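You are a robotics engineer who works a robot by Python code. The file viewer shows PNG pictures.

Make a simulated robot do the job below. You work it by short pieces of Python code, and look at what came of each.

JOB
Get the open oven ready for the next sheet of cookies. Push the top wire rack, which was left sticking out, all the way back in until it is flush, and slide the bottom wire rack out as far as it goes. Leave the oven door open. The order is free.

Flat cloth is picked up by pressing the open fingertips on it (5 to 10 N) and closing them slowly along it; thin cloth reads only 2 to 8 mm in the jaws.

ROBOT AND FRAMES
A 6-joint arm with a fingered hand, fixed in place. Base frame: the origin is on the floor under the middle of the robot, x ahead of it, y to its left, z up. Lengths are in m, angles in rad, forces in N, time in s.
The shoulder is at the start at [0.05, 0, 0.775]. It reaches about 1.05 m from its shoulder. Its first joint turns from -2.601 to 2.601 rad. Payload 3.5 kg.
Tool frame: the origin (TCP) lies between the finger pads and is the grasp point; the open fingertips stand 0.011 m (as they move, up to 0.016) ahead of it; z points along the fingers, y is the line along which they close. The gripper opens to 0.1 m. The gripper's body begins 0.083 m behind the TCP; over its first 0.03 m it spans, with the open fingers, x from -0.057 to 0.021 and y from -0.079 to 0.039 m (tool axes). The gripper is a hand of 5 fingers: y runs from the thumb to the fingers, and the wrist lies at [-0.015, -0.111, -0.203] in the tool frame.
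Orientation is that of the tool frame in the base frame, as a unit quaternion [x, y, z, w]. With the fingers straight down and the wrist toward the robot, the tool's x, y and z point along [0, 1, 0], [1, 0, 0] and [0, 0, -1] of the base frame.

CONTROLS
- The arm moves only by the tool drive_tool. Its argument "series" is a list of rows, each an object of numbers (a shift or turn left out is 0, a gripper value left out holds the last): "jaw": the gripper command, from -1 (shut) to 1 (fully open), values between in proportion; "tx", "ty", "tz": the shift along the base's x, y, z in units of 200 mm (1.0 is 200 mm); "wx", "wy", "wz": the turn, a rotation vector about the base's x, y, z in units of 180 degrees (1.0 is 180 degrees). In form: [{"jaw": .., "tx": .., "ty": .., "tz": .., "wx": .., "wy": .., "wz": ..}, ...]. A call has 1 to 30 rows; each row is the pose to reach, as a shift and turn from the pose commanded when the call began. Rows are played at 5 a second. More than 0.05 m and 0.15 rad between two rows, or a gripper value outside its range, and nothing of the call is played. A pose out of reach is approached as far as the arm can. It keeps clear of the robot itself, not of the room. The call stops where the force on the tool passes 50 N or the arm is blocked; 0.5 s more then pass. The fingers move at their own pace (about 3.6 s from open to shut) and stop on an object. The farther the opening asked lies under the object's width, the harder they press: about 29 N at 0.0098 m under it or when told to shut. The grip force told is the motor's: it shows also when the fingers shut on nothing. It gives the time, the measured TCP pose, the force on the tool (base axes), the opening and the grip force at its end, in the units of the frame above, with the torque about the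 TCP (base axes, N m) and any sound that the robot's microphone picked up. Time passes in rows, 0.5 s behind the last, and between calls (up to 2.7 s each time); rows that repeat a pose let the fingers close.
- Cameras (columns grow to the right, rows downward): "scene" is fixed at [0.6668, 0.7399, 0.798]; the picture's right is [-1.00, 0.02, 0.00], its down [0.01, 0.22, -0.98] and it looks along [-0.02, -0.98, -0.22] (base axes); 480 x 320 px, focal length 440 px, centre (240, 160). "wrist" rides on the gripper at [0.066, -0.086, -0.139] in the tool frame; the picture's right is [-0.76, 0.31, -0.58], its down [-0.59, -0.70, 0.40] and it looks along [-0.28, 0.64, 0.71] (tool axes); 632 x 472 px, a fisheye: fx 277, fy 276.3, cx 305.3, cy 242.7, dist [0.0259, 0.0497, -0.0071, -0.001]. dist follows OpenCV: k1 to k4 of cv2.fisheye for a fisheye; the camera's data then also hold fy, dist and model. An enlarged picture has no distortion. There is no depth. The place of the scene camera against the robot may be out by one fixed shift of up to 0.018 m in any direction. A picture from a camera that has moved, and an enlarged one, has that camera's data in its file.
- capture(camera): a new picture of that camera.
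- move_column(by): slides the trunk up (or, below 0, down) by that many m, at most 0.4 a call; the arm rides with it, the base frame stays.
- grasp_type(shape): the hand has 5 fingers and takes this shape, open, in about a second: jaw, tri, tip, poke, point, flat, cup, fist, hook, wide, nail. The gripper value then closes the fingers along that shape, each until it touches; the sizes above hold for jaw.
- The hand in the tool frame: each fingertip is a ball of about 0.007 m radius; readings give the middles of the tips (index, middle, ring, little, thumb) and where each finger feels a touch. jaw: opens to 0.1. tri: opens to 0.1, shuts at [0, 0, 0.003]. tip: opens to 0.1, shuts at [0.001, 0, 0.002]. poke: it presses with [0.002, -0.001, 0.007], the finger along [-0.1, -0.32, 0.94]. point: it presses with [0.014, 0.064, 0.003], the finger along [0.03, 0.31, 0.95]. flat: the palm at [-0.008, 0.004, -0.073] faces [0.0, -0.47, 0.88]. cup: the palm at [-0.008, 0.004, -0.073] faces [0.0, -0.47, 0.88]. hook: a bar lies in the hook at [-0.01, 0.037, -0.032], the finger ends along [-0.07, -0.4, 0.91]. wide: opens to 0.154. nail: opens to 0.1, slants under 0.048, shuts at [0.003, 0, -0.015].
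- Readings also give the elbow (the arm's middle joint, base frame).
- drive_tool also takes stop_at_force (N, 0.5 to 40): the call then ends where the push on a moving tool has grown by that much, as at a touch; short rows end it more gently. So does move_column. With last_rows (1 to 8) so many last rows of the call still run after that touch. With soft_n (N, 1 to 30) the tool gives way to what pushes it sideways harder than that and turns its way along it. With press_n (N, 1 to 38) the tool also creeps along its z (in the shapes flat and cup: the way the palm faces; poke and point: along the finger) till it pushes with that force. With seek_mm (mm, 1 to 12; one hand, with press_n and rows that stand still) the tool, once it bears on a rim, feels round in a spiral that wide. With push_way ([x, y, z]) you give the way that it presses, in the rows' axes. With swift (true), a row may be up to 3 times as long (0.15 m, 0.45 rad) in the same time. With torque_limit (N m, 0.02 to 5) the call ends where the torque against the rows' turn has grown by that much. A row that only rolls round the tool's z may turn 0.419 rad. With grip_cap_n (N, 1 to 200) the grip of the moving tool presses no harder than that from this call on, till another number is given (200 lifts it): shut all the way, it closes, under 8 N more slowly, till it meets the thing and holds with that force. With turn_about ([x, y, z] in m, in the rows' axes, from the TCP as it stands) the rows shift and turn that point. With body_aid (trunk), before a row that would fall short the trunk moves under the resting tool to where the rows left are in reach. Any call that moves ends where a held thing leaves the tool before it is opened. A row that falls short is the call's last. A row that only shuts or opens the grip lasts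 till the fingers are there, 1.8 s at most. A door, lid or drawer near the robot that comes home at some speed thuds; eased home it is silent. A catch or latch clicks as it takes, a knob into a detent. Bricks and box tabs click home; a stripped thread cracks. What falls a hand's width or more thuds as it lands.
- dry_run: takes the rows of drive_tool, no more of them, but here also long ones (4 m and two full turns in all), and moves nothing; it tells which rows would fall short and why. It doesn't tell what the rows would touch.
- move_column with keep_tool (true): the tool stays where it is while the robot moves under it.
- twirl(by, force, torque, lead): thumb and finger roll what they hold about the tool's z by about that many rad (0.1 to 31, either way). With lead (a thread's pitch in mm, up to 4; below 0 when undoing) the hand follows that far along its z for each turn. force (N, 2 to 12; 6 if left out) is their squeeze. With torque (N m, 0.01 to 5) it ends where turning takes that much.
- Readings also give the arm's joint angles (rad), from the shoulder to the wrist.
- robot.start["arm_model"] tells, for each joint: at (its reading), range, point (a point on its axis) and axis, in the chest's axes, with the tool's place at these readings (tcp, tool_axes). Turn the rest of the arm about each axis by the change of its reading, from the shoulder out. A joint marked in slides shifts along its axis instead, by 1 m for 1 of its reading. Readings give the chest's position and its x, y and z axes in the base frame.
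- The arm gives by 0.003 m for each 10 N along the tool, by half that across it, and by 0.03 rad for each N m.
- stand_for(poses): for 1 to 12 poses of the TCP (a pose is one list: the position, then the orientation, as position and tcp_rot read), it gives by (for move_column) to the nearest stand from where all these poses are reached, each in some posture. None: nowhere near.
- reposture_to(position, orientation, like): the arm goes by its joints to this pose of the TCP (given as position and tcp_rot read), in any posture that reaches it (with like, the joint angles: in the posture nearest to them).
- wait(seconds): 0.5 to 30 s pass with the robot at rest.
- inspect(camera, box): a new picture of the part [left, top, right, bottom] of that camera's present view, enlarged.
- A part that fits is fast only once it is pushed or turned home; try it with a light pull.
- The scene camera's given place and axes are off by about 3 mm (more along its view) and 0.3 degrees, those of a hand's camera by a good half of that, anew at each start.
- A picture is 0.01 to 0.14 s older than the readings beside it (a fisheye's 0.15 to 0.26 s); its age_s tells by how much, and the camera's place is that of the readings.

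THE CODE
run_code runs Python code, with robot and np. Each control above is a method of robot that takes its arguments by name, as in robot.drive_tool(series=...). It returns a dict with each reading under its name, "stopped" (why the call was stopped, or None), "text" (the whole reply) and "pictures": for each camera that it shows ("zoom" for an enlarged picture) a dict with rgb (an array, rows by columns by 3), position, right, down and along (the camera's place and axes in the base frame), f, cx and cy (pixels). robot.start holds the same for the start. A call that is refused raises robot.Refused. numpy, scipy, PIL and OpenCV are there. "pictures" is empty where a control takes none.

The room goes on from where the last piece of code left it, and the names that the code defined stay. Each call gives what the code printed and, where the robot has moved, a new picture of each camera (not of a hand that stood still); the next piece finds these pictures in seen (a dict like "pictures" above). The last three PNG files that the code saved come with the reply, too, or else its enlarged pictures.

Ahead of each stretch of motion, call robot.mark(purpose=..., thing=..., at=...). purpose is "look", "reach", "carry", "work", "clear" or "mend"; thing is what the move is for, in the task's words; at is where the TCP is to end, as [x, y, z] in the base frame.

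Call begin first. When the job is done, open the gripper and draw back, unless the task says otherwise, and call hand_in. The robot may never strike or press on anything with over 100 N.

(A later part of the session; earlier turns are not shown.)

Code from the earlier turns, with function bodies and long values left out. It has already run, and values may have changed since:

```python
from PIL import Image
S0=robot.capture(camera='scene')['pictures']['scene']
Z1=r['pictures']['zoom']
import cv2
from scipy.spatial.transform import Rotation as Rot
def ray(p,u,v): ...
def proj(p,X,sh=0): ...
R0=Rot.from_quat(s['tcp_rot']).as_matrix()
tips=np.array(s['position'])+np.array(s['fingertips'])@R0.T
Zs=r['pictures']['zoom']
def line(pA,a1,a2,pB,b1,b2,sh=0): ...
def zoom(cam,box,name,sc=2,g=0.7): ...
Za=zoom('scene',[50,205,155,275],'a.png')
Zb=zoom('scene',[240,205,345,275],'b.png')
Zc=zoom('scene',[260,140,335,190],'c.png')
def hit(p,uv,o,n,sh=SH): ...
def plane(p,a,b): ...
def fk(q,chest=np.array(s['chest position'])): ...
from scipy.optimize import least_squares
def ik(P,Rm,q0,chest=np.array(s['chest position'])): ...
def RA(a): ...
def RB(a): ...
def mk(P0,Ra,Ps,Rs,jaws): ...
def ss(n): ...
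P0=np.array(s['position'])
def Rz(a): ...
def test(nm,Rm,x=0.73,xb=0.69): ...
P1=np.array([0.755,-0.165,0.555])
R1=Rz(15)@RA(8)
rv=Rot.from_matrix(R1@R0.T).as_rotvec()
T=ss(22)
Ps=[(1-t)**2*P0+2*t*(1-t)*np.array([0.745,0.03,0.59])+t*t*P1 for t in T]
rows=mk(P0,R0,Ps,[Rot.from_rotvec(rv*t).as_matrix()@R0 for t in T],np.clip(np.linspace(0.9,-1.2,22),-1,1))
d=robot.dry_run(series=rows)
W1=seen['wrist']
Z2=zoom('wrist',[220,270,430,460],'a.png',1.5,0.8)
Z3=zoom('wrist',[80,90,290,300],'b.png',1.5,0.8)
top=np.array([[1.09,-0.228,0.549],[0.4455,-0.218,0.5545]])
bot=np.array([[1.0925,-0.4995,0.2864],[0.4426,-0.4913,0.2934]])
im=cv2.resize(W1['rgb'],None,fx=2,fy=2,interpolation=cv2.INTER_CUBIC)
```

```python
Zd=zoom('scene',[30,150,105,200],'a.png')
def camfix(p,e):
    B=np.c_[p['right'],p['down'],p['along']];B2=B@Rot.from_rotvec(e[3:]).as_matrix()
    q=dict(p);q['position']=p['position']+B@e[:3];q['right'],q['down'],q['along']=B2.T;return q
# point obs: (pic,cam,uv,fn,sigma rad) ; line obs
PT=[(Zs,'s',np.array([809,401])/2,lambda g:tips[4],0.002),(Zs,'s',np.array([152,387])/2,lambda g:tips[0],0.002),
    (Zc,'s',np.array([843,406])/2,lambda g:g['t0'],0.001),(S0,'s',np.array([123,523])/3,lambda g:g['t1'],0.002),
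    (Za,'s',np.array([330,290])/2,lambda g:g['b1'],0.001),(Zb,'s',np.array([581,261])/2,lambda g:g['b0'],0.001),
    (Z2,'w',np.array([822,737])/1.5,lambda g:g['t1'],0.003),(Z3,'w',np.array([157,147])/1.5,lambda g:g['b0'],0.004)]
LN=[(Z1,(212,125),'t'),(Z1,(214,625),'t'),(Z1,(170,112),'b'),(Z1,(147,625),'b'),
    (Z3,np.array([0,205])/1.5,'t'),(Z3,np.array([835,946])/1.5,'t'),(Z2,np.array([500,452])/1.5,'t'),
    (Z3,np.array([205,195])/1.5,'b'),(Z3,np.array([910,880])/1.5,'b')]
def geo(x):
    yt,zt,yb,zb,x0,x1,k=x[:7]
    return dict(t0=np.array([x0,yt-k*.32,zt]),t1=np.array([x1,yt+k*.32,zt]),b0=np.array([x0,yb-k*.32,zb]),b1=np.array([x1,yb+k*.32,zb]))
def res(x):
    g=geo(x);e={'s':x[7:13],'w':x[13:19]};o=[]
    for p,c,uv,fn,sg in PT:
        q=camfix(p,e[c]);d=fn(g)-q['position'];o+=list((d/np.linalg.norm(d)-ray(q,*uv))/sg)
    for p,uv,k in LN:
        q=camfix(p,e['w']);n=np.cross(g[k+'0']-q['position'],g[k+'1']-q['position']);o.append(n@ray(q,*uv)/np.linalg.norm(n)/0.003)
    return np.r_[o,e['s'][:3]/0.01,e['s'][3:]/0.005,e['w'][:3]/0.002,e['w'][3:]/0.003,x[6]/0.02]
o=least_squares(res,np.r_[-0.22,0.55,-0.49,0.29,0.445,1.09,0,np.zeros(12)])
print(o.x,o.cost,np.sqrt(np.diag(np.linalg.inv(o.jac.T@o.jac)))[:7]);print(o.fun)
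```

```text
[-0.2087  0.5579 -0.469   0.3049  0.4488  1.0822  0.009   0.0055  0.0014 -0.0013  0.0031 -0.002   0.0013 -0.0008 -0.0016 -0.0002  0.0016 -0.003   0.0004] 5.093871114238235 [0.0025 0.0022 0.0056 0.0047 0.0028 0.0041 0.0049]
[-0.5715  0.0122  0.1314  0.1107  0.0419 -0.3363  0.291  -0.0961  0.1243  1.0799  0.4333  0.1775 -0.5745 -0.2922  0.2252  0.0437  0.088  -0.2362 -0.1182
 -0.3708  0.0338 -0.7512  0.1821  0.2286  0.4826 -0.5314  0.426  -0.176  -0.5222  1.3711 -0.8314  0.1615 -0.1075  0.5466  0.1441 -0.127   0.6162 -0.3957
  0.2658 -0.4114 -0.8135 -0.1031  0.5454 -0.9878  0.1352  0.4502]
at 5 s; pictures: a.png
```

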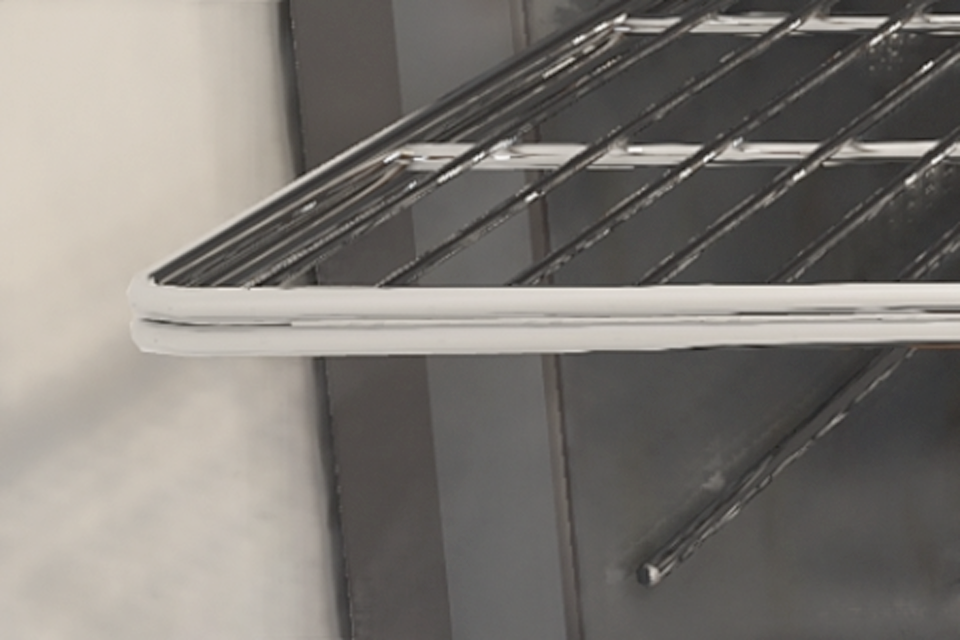

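```python
cur=P1.copy();curR=R1.copy()
def go(P,n,jaw=None,Rm=None,prof=None,**kw):
    global cur,curR
    P=np.array(P,float);Rm=curR if Rm is None else Rm
    T=ss(n) if prof is None else prof
    rv=Rot.from_matrix(Rm@curR.T).as_rotvec()
    rows=mk(cur,curR,[cur+(P-cur)*t for t in T],[Rot.from_rotvec(rv*t).as_matrix()@curR for t in T],[jaw]*len(T))
    r=robot.drive_tool(series=rows,**kw);print(r['text'])
    cur=P.copy() if not r['stopped'] else np.array(r['position']);curR=Rm
    return r
lin=lambda n:np.arange(1,n+1)/n
robot.mark(purpose='work',thing='top wire rack',at=[0.755,-0.46,0.5585])
Ps=[[0.755,-0.165-0.006*i,min(0.5585,0.555+0.001*i)] for i in range(1,11)]
r=robot.drive_tool(series=mk(cur,curR,Ps,[curR]*10,[None]*10),stop_at_force=20);print(r['text'])
cur=np.array(Ps[-1]) if not r['stopped'] else np.array(r['position'])
Z=zoom('wrist',[240,250,360,370],'a.png',1,0.8)
```

```text
time_s: 8.4
position: [0.7556, -0.2243, 0.5604]
tcp_rot: [-0.097, 0.749, -0.65, 0.084]
force: [0.6, 0.1, 0.4]
ft_torque: [0.01, -0.01, 0.02]
gripper_width: 0.0001
grasp_force: 2.6
shape: jaw
fingertips: [[0.0055, 0.0065, 0.002], [-0.0102, 0.0024, 0.0043], [-0.0264, 0.0028, 0.0009], [-0.0434, 0.0059, -0.0127], [0.0002, -0.0034, 0.0017]]
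joint angles: [0.063, 1.459, 0.0, 0.197, -0.78, -1.264, -1.719]
elbow: [0.6233, -0.0306, 0.7106]
joints allow a turn about the tool's z of: [4.189, -1.571]
trunk travel left (down, up): [-0.27, 0.44]
chest position: [0.0018, 0.0009, 0.7745]
chest axes: [[1.0, -0.0001, -0.001], [0.0001, 1.0, -0.0005], [0.001, 0.0005, 1.0]]
at 8 s; pictures: scene, wrist, a.png
```

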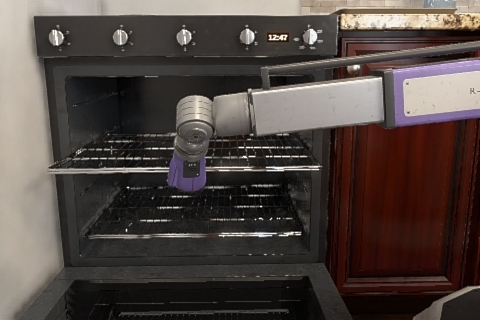

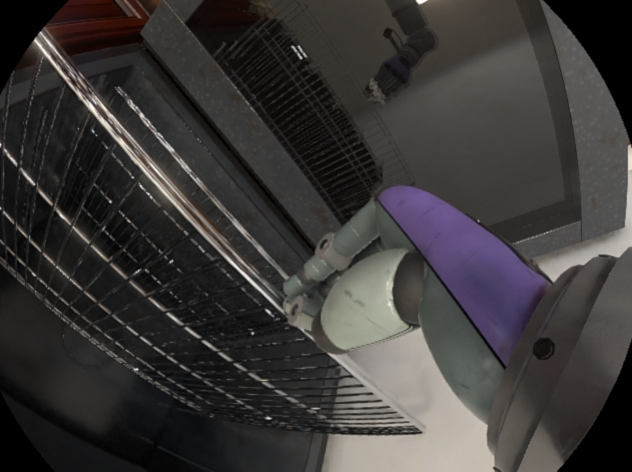

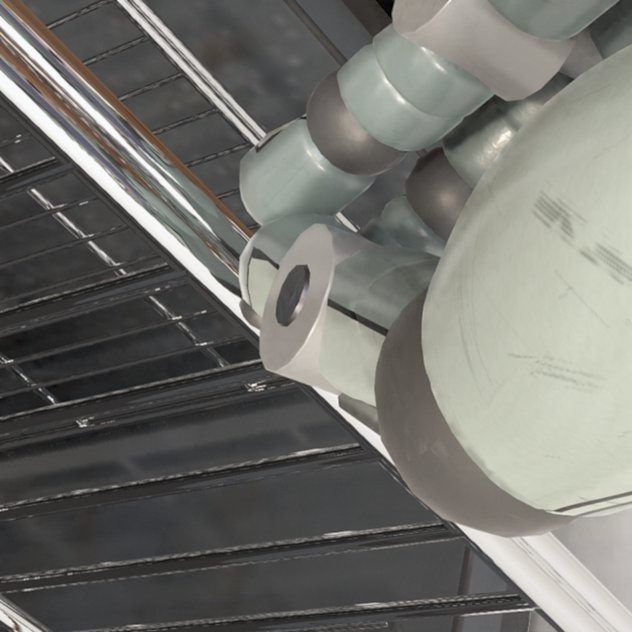

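```python
r=go([0.755,-0.435,0.5585],17)
if not r['stopped'] and np.linalg.norm(r['force'])<10:
    r=go([0.755,-0.495,0.5585],18,prof=lin(18),stop_at_force=12)
```

```text
time_s: 12.1
position: [0.7543, -0.4369, 0.5603]
tcp_rot: [-0.097, 0.747, -0.652, 0.084]
force: [-1.0, 2.1, 2.7]
ft_torque: [-0.03, -0.04, 0.03]
gripper_width: 0.0001
grasp_force: 4.8
shape: jaw
fingertips: [[0.0057, 0.0058, 0.002], [-0.0108, 0.0017, 0.0042], [-0.0269, -0.0012, 0.0004], [-0.0431, 0.0018, -0.0129], [0.0001, -0.0031, 0.0017]]
touch: [-, -, -, -, [-0.0013, -0.0025, 0.007]]
joint angles: [0.36, 1.464, 0.0, 0.241, -0.719, -1.066, -1.96]
elbow: [0.6276, -0.2166, 0.7083]
joints allow a turn about the tool's z of: [1.047, -1.571]
trunk travel left (down, up): [-0.27, 0.44]
chest position: [0.0003, 0.0004, 0.7752]
chest axes: [[1.0, 0.0, -0.0007], [0.0, 1.0, -0.0002], [0.0007, 0.0002, 1.0]]
time_s: 14.3
position: [0.7539, -0.453, 0.5608]
tcp_rot: [-0.097, 0.749, -0.65, 0.085]
force: [-1.0, 4.5, 2.0]
ft_torque: [-0.05, -0.02, -0.02]
gripper_width: 0.0001
grasp_force: 4.6
shape: jaw
fingertips: [[0.0068, 0.0071, 0.0025], [-0.0108, 0.0017, 0.0042], [-0.0269, -0.0012, 0.0004], [-0.0431, 0.0018, -0.0129], [0.0006, -0.0034, 0.0021]]
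touch: [-, -, -, -, [0.0002, -0.0007, 0.0059]]
joint angles: [0.382, 1.468, 0.0, 0.248, -0.71, -1.054, -1.981]
elbow: [0.6306, -0.2311, 0.7122]
joints allow a turn about the tool's z of: [1.047, -1.396]
trunk travel left (down, up): [-0.27, 0.44]
chest position: [0.0003, 0.0005, 0.7752]
chest axes: [[1.0, -0.0004, -0.0008], [0.0004, 1.0, -0.0003], [0.0008, 0.0003, 1.0]]
stopped in row 9: the force on the tool changed by as much as was asked; the commanded pose now lies on the row's line, as far along as the tool got
at 14 s; pictures: scene, wrist
```

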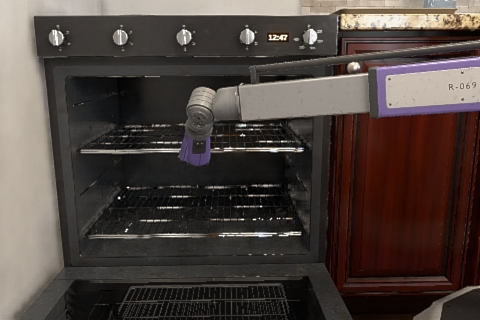

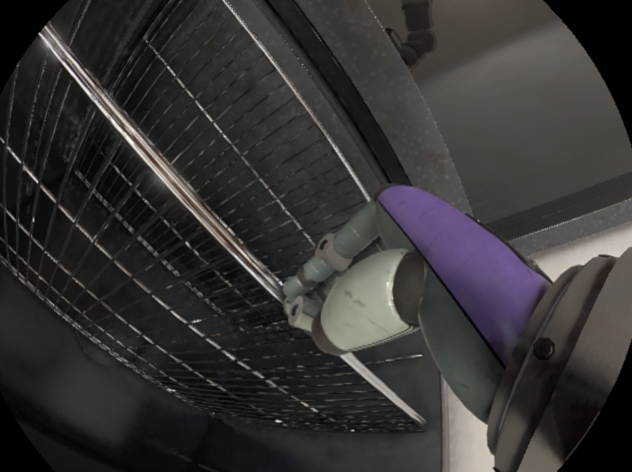

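```python
W2=seen['wrist']
Ze=zoom('scene',[240,115,345,185],'a.png')
Zf=zoom('scene',[50,115,155,185],'b.png')
Z4=zoom('wrist',[210,10,410,210],'c.png',1.5,0.8)
```

```text
at 14 s; pictures: a.png, b.png, c.png
```

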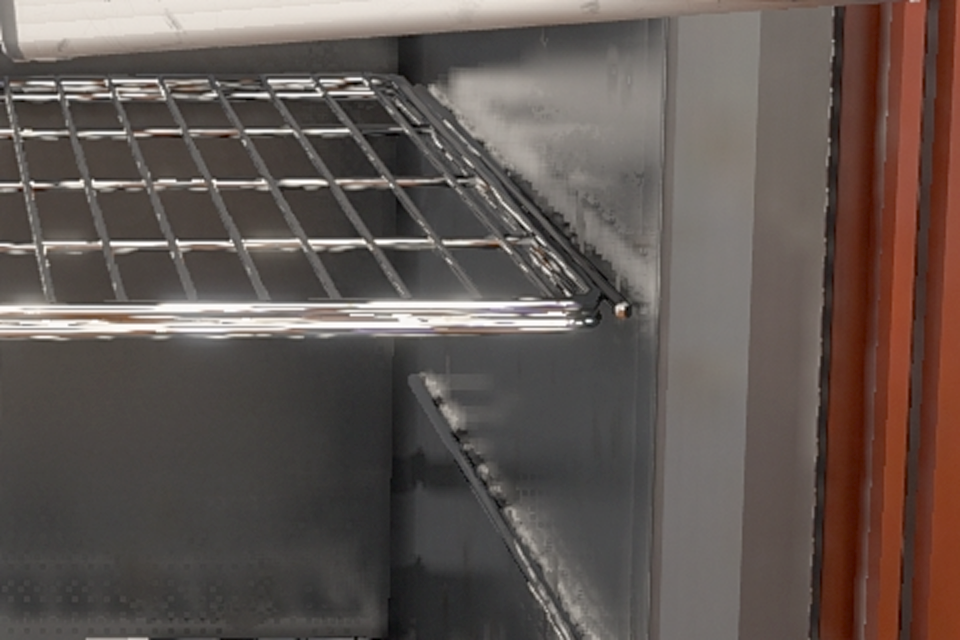

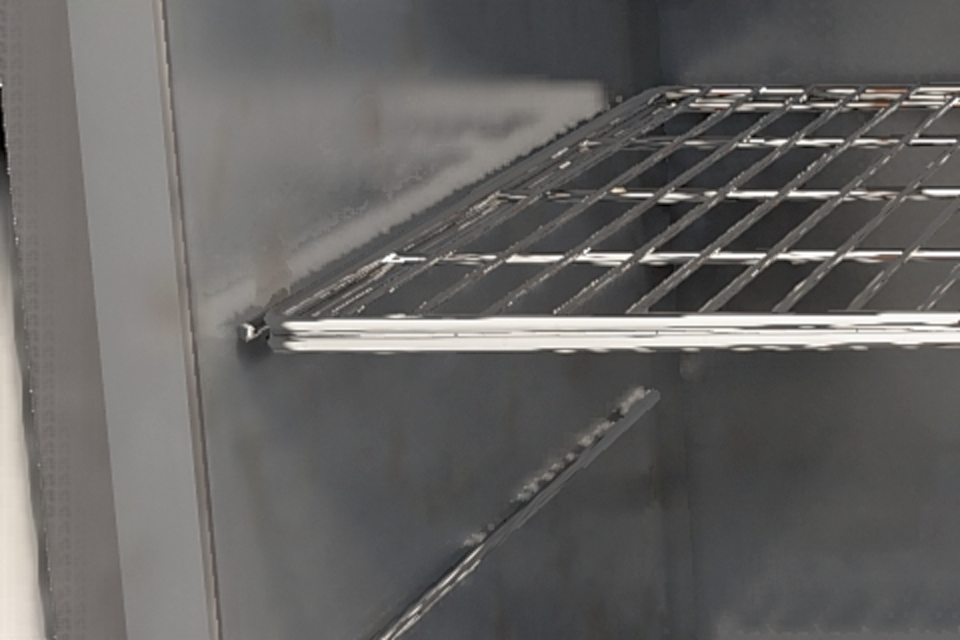

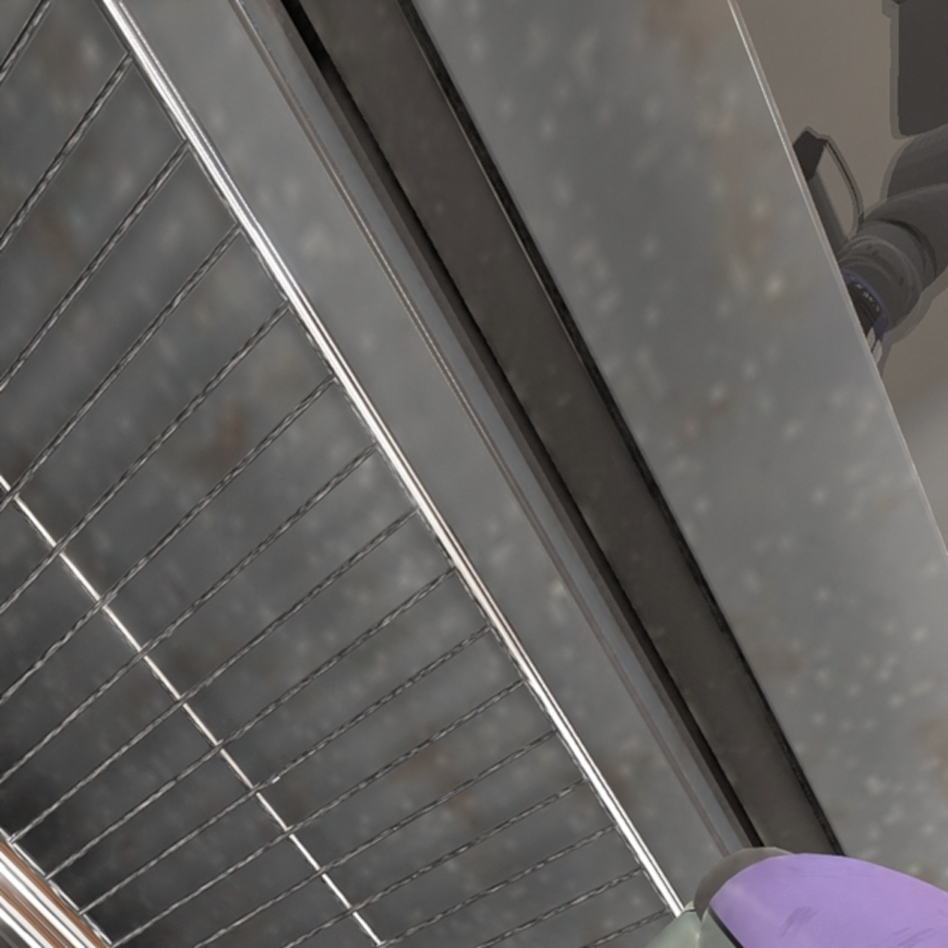

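```python
LN+=[(Z4,np.array([113,5])/1.5,'b'),(Z4,np.array([675,905])/1.5,'b')]
PT+=[(Zd,'s',np.array([128,314])/2,lambda g:g['t1'],0.001)]
o=least_squares(res,o.x);print(o.x[:7],o.cost)
G=geo(o.x);es=o.x[7:13];ew=o.x[13:19]
print('top corners if home',proj(camfix(Ze,es),[G['b0'][0],G['b0'][1],G['t0'][2]])*2,proj(camfix(Zf,es),[G['b1'][0],G['b1'][1],G['t0'][2]])*2)
print('lip',hit(camfix(Zb,es),(100/2,457/2),*plane(camfix(Z4,ew),np.array([238,5])/1.5,np.array([725,845])/1.5),0))
cur=np.array([0.755,-0.453,0.5585])
P2=np.array([0.73,-0.43,0.305]);R2=Rz(11)@RA(8)
T=ss(18);c1=np.array([0.75,-0.36,0.55]);c2=np.array([0.73,-0.35,0.315])
Ps=[(1-t)**3*cur+3*t*(1-t)**2*c1+3*t*t*(1-t)*c2+t**3*P2 for t in T]
Rs=[Rz(15-4*t)@RA(8) for t in T];jw=np.clip(np.linspace(-1.35,0.3,18),-1,-0.1)
rows=mk(cur,curR,Ps,Rs,jw)
ex=[[0.73,-0.48,0.305],[0.73,-0.3,0.305],[0.73,-0.1,0.305],[0.73,-0.03,0.32]]
print(robot.dry_run(series=rows+mk(cur,curR,ex,[R2]*4,[None]*4))['text'])
print(ik(np.array(ex[0]),R2,r['joint angles']))
```

```text
[-0.2073  0.559  -0.4649  0.3082  0.4504  1.081   0.0052] 6.279660865844888
top corners if home [604.411  316.1125] [267.8853 333.2583]
lip [ 0.6054 -0.4503  0.2505]
every row is in reach
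fingertips at the last pose, as now bent (base frame): [[0.724, -0.033, 0.314], [0.742, -0.032, 0.319], [0.757, -0.027, 0.322], [0.77, -0.01, 0.321], [0.731, -0.033, 0.324]]
(array([ 0.4224,  1.1399,  0.    ,  0.3141, -0.887 , -0.8429, -1.6713]), np.float64(2.3896298383856402e-25))
at 14 s; pictures: scene, wrist
```

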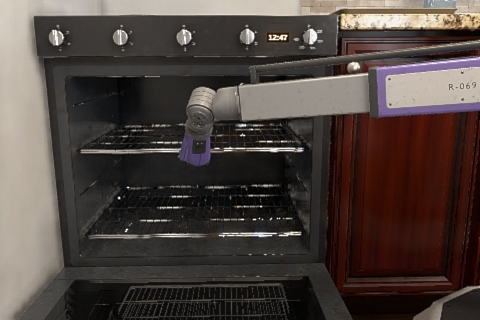

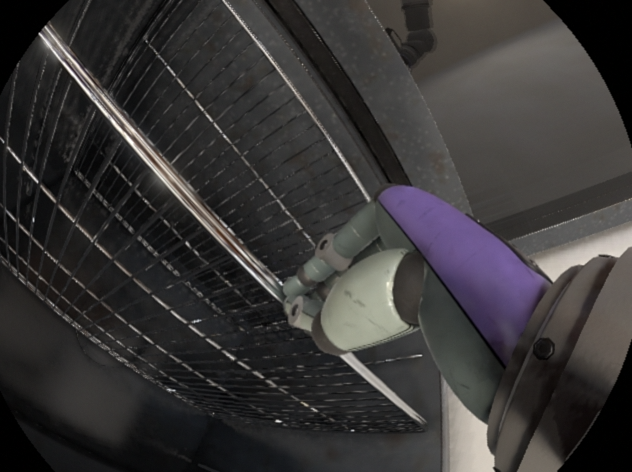

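```python
P2=np.array([0.735,-0.435,0.307])
Ps=[(1-t)**3*cur+3*t*(1-t)**2*c1+3*t*t*(1-t)*c2+t**3*P2 for t in T]
jw=np.clip(np.linspace(-1.3,0.3,18),-1,-0.2)
robot.mark(purpose='reach',thing='bottom wire rack',at=[0.735,-0.472,0.307])
r=robot.drive_tool(series=mk(cur,curR,Ps,Rs,jw));print(r['text'])
cur=P2.copy();curR=R2
Z5=zoom('wrist',[200,200,400,400],'a.png',1.5,0.8)
```

```text
time_s: 18.4
position: [0.7344, -0.4365, 0.3082]
tcp_rot: [-0.074, 0.751, -0.653, 0.062]
force: [0.5, -0.7, -0.5]
ft_torque: [-0.03, 0.02, -0.01]
gripper_width: 0.0391
grasp_force: 0.0
shape: jaw
fingertips: [[0.0058, 0.0275, 0.0039], [-0.0109, 0.0263, 0.0044], [-0.0268, 0.0271, 0.0012], [-0.0425, 0.0292, -0.0113], [0.0005, -0.0281, 0.0032]]
joint angles: [0.361, 1.138, 0.0, 0.302, -0.89, -0.887, -1.628]
elbow: [0.6311, -0.2191, 0.4883]
joints allow a turn about the tool's z of: [0.698, -0.349]
trunk travel left (down, up): [-0.27, 0.44]
chest position: [0.0004, 0.0003, 0.7752]
chest axes: [[1.0, 0.0, -0.001], [0.0, 1.0, 0.0], [0.001, 0.0, 1.0]]
at 18 s; pictures: scene, wrist, a.png
```

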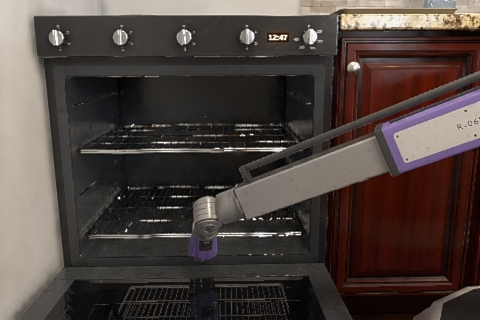

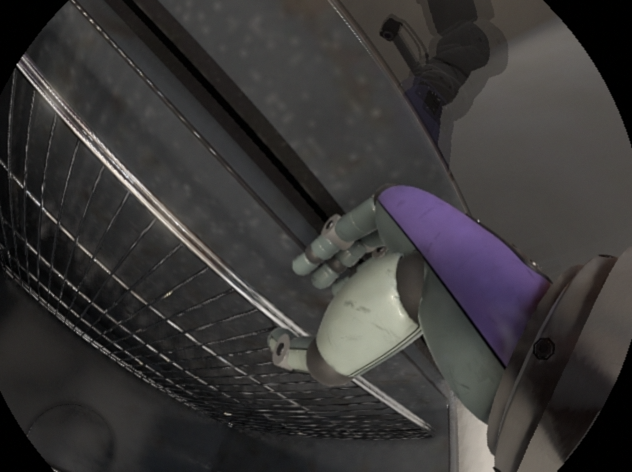

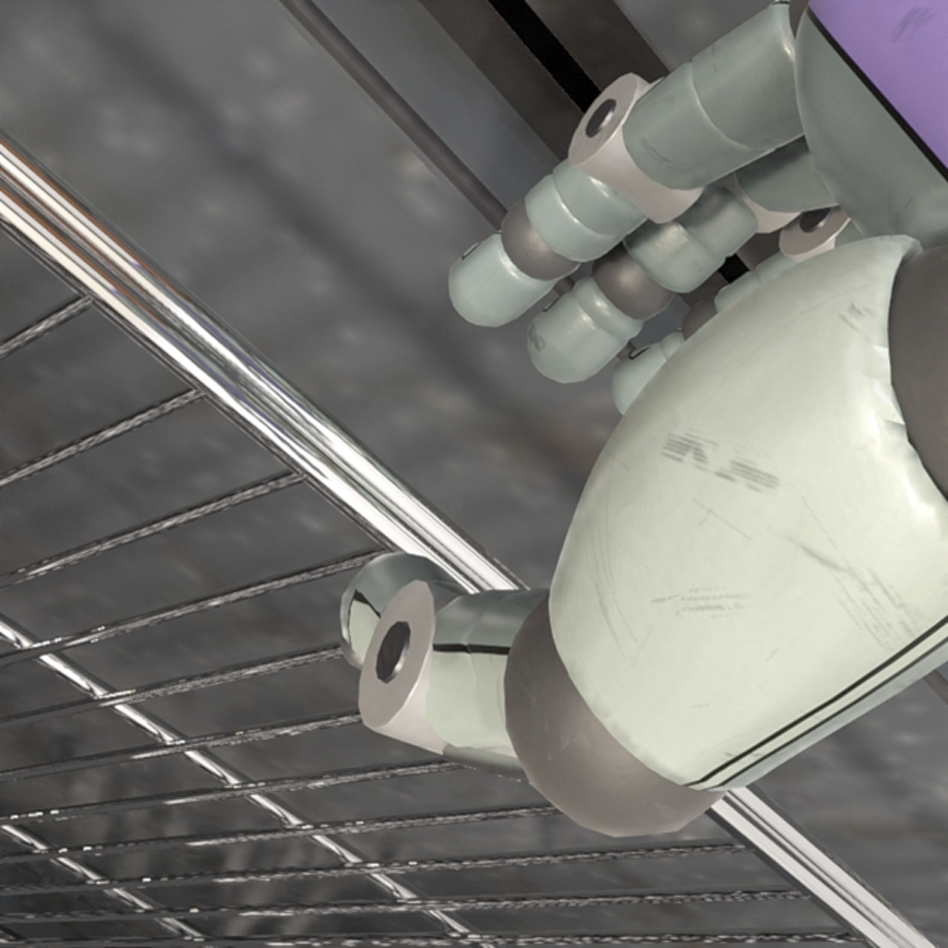

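```python
LN+=[(Z5,np.array([0,178])/1.5,'b'),(Z5,np.array([430,535])/1.5,'b'),(Z5,np.array([885,945])/1.5,'b')]
o=least_squares(res,o.x);print(o.x[:7],o.cost)
yb,zb=o.x[2:4]
if abs(yb+0.465)<0.004 and abs(zb-0.308)<0.004:
    r=go([0.735,yb-0.007,zb-0.001],6,stop_at_force=8)
    if not r['stopped']:
        r=go(cur,3,jaw=-1,grip_cap_n=25)
    Z=zoom('wrist',[240,250,360,370],'a.png',1,0.8)
```

```text
[-0.2069  0.5594 -0.4649  0.3089  0.4506  1.0808  0.0039] 12.362823058611216
time_s: 20.5
position: [0.7345, -0.4734, 0.3071]
tcp_rot: [-0.075, 0.751, -0.653, 0.062]
force: [0.5, -0.7, 0.2]
ft_torque: [0.0, -0.02, -0.03]
gripper_width: 0.0391
grasp_force: 0.0
shape: jaw
fingertips: [[0.0058, 0.0275, 0.0039], [-0.0109, 0.0263, 0.0044], [-0.0268, 0.0271, 0.0012], [-0.0425, 0.0292, -0.0113], [0.0005, -0.0281, 0.0032]]
joint angles: [0.41, 1.147, 0.0, 0.316, -0.881, -0.859, -1.672]
elbow: [0.6323, -0.2494, 0.4879]
joints allow a turn about the tool's z of: [0.698, -0.175]
trunk travel left (down, up): [-0.27, 0.44]
chest position: [0.0005, 0.0002, 0.7752]
chest axes: [[1.0, 0.0, -0.001], [0.0, 1.0, 0.0001], [0.001, -0.0001, 1.0]]
time_s: 22.7
position: [0.7347, -0.4737, 0.3072]
tcp_rot: [-0.075, 0.75, -0.654, 0.06]
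force: [0.4, -1.3, 0.0]
mean force: [-0.05, -0.36, -0.19]
ft_torque: [-0.19, 0.08, -0.02]
gripper_width: 0.0079
grasp_force: 24.7
shape: jaw
fingertips: [[0.0057, 0.011, 0.0035], [-0.0115, 0.0103, 0.004], [-0.0265, 0.0131, -0.0003], [-0.0436, 0.0094, -0.0121], [0.0, -0.0089, 0.0024]]
touch: [[0.0055, 0.0086, -0.0054], [-0.0108, 0.0091, -0.0019], [-0.027, 0.0083, -0.0011], -, [0.0, -0.0041, 0.0021]]
joint angles: [0.408, 1.145, 0.0, 0.316, -0.888, -0.859, -1.667]
elbow: [0.6294, -0.2548, 0.4888]
joints allow a turn about the tool's z of: [0.698, -0.175]
trunk travel left (down, up): [-0.27, 0.44]
chest position: [0.0005, 0.0002, 0.7752]
chest axes: [[1.0, 0.0, -0.001], [0.0, 1.0, 0.0001], [0.001, -0.0001, 1.0]]
at 23 s; pictures: scene, wrist, a.png
```

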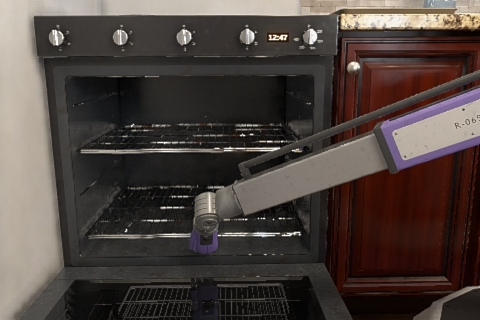

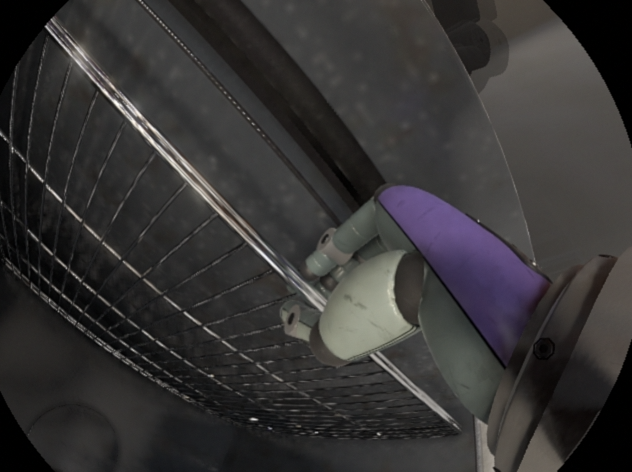

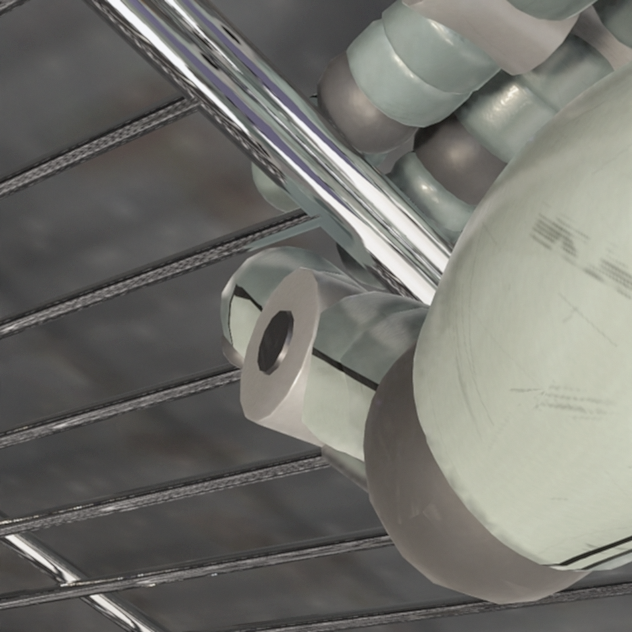

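```python
zg=cur[2];yg=cur[1]
robot.mark(purpose='work',thing='bottom wire rack',at=[0.735,-0.2,float(zg)])
r=go([0.735,yg+0.22,zg],19)
if not r['stopped'] and np.linalg.norm(r['force'])<12:
    r=go([0.735,yg+0.36,zg],30,prof=lin(30),stop_at_force=12)
Z=zoom('wrist',[240,250,360,370],'a.png',1,0.8)
```

```text
time_s: 26.8
position: [0.7348, -0.253, 0.3088]
tcp_rot: [-0.073, 0.75, -0.655, 0.061]
force: [3.6, -1.6, -0.1]
ft_torque: [-0.2, 0.1, 0.0]
gripper_width: 0.0076
grasp_force: 25.1
shape: jaw
fingertips: [[0.0046, 0.0115, 0.0027], [-0.0098, 0.0093, 0.0044], [-0.0284, 0.0127, 0.0002], [-0.0436, 0.0094, -0.0121], [0.0004, -0.0077, 0.0018]]
touch: [[0.0055, 0.0103, -0.0049], [-0.01, 0.0085, -0.0019], [-0.0283, 0.0095, 0.0002], -, [0.0005, -0.0043, 0.0018]]
joint angles: [0.101, 1.115, 0.0, 0.264, -0.899, -1.056, -1.422]
elbow: [0.6246, -0.0567, 0.4947]
joints allow a turn about the tool's z of: [2.967, -0.698]
trunk travel left (down, up): [-0.27, 0.44]
chest position: [0.0027, 0.0003, 0.7749]
chest axes: [[1.0, 0.0, -0.0015], [0.0, 1.0, -0.0003], [0.0015, 0.0003, 1.0]]
time_s: 29.6
position: [0.7353, -0.2139, 0.3088]
tcp_rot: [-0.073, 0.747, -0.658, 0.058]
force: [-0.1, -3.8, 0.2]
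ft_torque: [-0.23, 0.05, -0.01]
gripper_width: 0.0071
grasp_force: 25.0
shape: jaw
fingertips: [[0.0072, 0.011, 0.0031], [-0.0105, 0.0098, 0.0028], [-0.0264, 0.0125, 0.0007], [-0.0436, 0.0094, -0.0121], [0.0004, -0.0077, 0.0018]]
touch: [[0.0052, 0.0086, -0.0054], [-0.0122, 0.0088, -0.002], [-0.0275, 0.008, 0.0002], -, [0.0001, -0.004, 0.002]]
joint angles: [0.042, 1.112, 0.0, 0.264, -0.899, -1.105, -1.379]
elbow: [0.6278, -0.0242, 0.4902]
joints allow a turn about the tool's z of: [2.967, -0.698]
trunk travel left (down, up): [-0.27, 0.44]
chest position: [0.0023, 0.0005, 0.775]
chest axes: [[1.0, 0.0003, -0.001], [-0.0003, 1.0, -0.0004], [0.001, 0.0004, 1.0]]
stopped in row 11: the force on the tool changed by as much as was asked; the commanded pose now lies on the row's line, as far along as the tool got
at 30 s; pictures: scene, wrist, a.png
```

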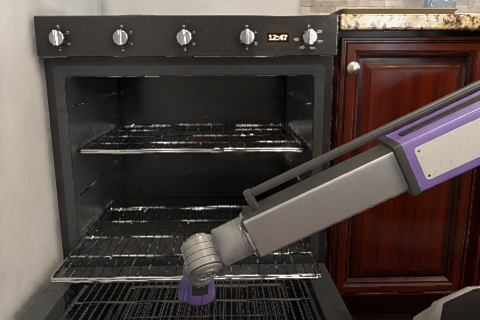

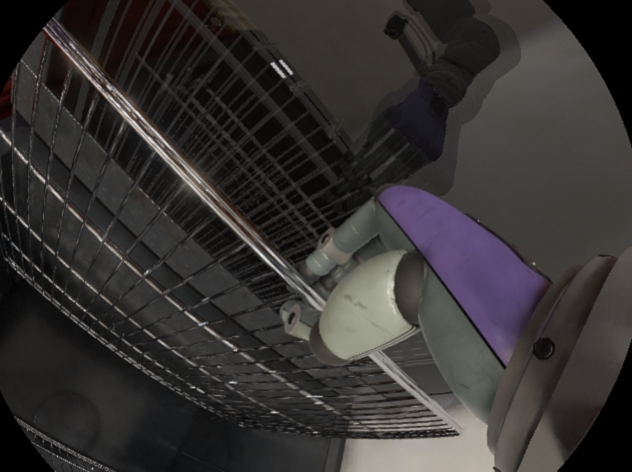

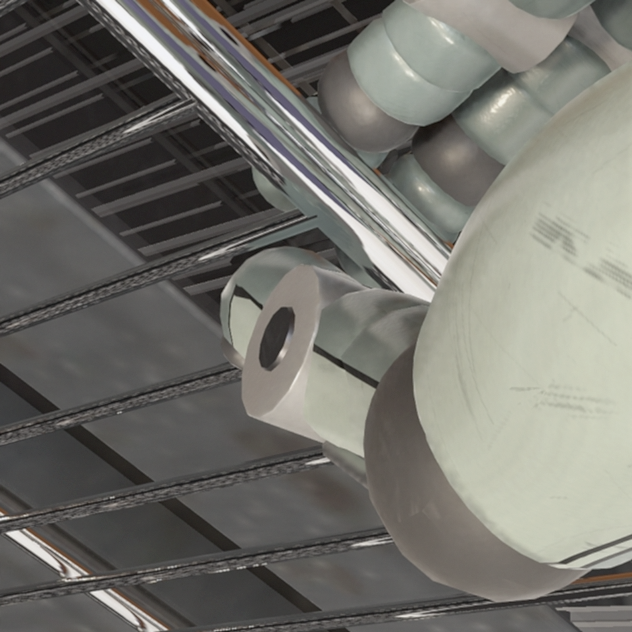

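```python
P3=np.array([0.735,-0.06,0.44])
robot.mark(purpose='clear',thing='bottom wire rack',at=P3.tolist())
T=ss(14);c1=cur+[0,0.08,0];c2=cur+[0,0.13,0.02]
Ps=[cur]+[(1-t)**3*cur+3*t*(1-t)**2*c1+3*t*t*(1-t)*c2+t**3*P3 for t in T]
Rs=[curR]+[Rz(11+5*t)@RA(8) for t in T]
rows=mk(cur,curR,Ps,Rs,[-0.2]+list(np.clip(np.linspace(-0.1,1.3,14),-1,1)))
d=robot.dry_run(series=rows);print(d['text'])
if d['text'].startswith('every row'):
    r=robot.drive_tool(series=rows);print(r['text'])
    Zg=zoom('scene',[30,240,135,310],'a.png');Zh=zoom('scene',[50,115,155,185],'b.png')
    print(proj(camfix(Zg,es),G['b1']+[0,0.26,0])*2)
```

```text
every row is in reach
fingertips at the last pose, as now bent (base frame): [[0.729, -0.062, 0.429], [0.746, -0.058, 0.43], [0.76, -0.05, 0.427], [0.773, -0.034, 0.433], [0.736, -0.062, 0.448]]
time_s: 34.6
position: [0.7348, -0.0596, 0.4407]
tcp_rot: [-0.1, 0.749, -0.649, 0.089]
force: [-0.9, 1.0, -0.1]
ft_torque: [-0.03, -0.01, 0.02]
gripper_width: 0.0997
grasp_force: 0.1
shape: jaw
fingertips: [[0.0057, 0.055, 0.0003], [-0.0102, 0.0561, 0.0035], [-0.0279, 0.0578, 0.0006], [-0.0434, 0.0528, -0.0199], [0.0, -0.0582, 0.0037]]
joint angles: [-0.187, 1.285, 0.0, 0.208, -0.815, -1.307, -1.421]
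elbow: [0.6055, 0.1053, 0.6081]
joints allow a turn about the tool's z of: [3.665, -1.396]
trunk travel left (down, up): [-0.27, 0.44]
chest position: [0.0022, 0.0008, 0.7749]
chest axes: [[1.0, 0.0, -0.0009], [0.0, 1.0, -0.0009], [0.0009, 0.0009, 1.0]]
[187.4356 363.9454]
at 35 s; pictures: scene, wrist, a.png, b.png
```

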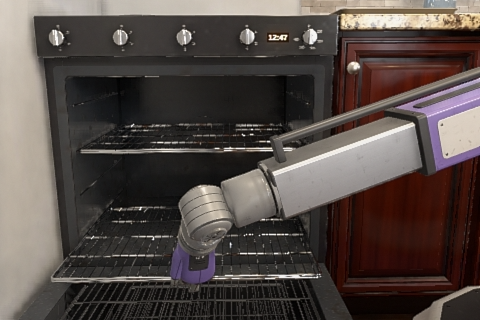

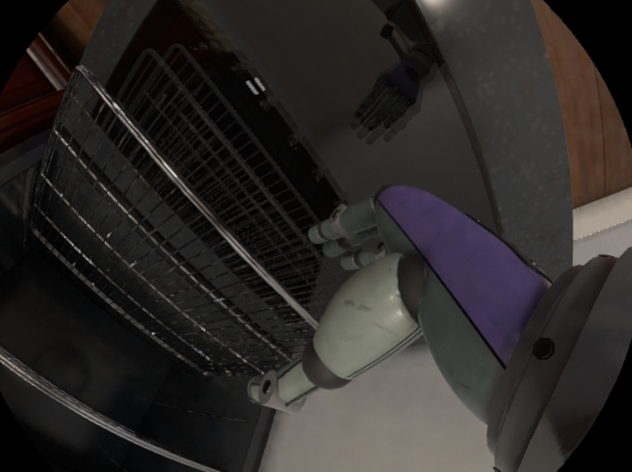

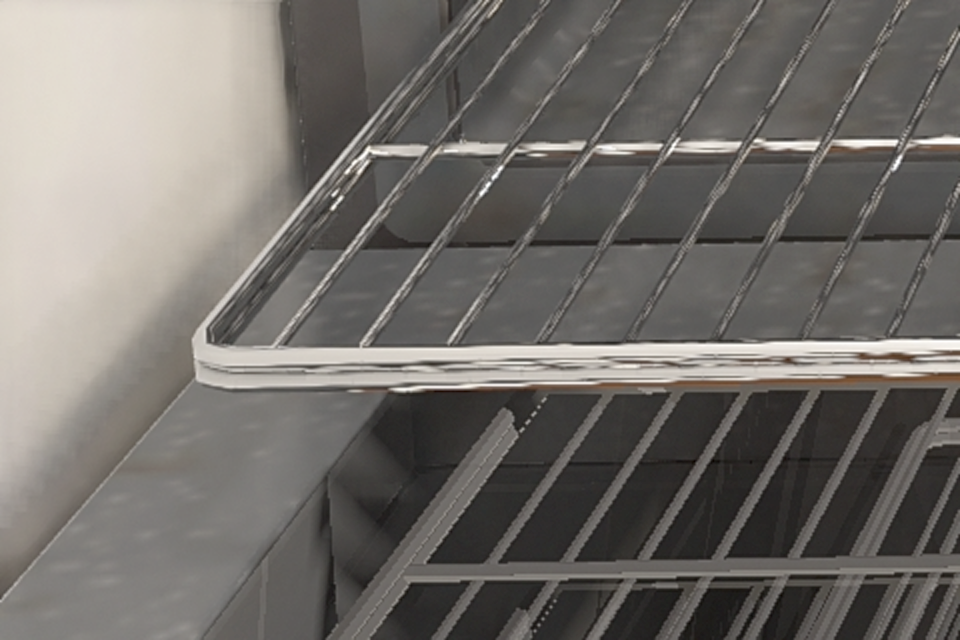

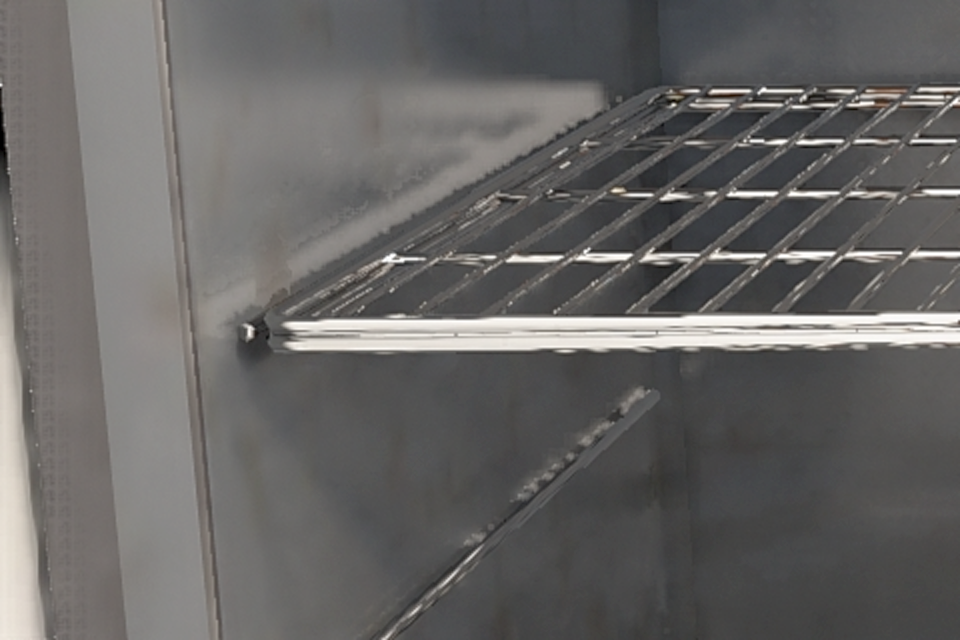

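Request:
hand_in()

```text
Handed in.
```

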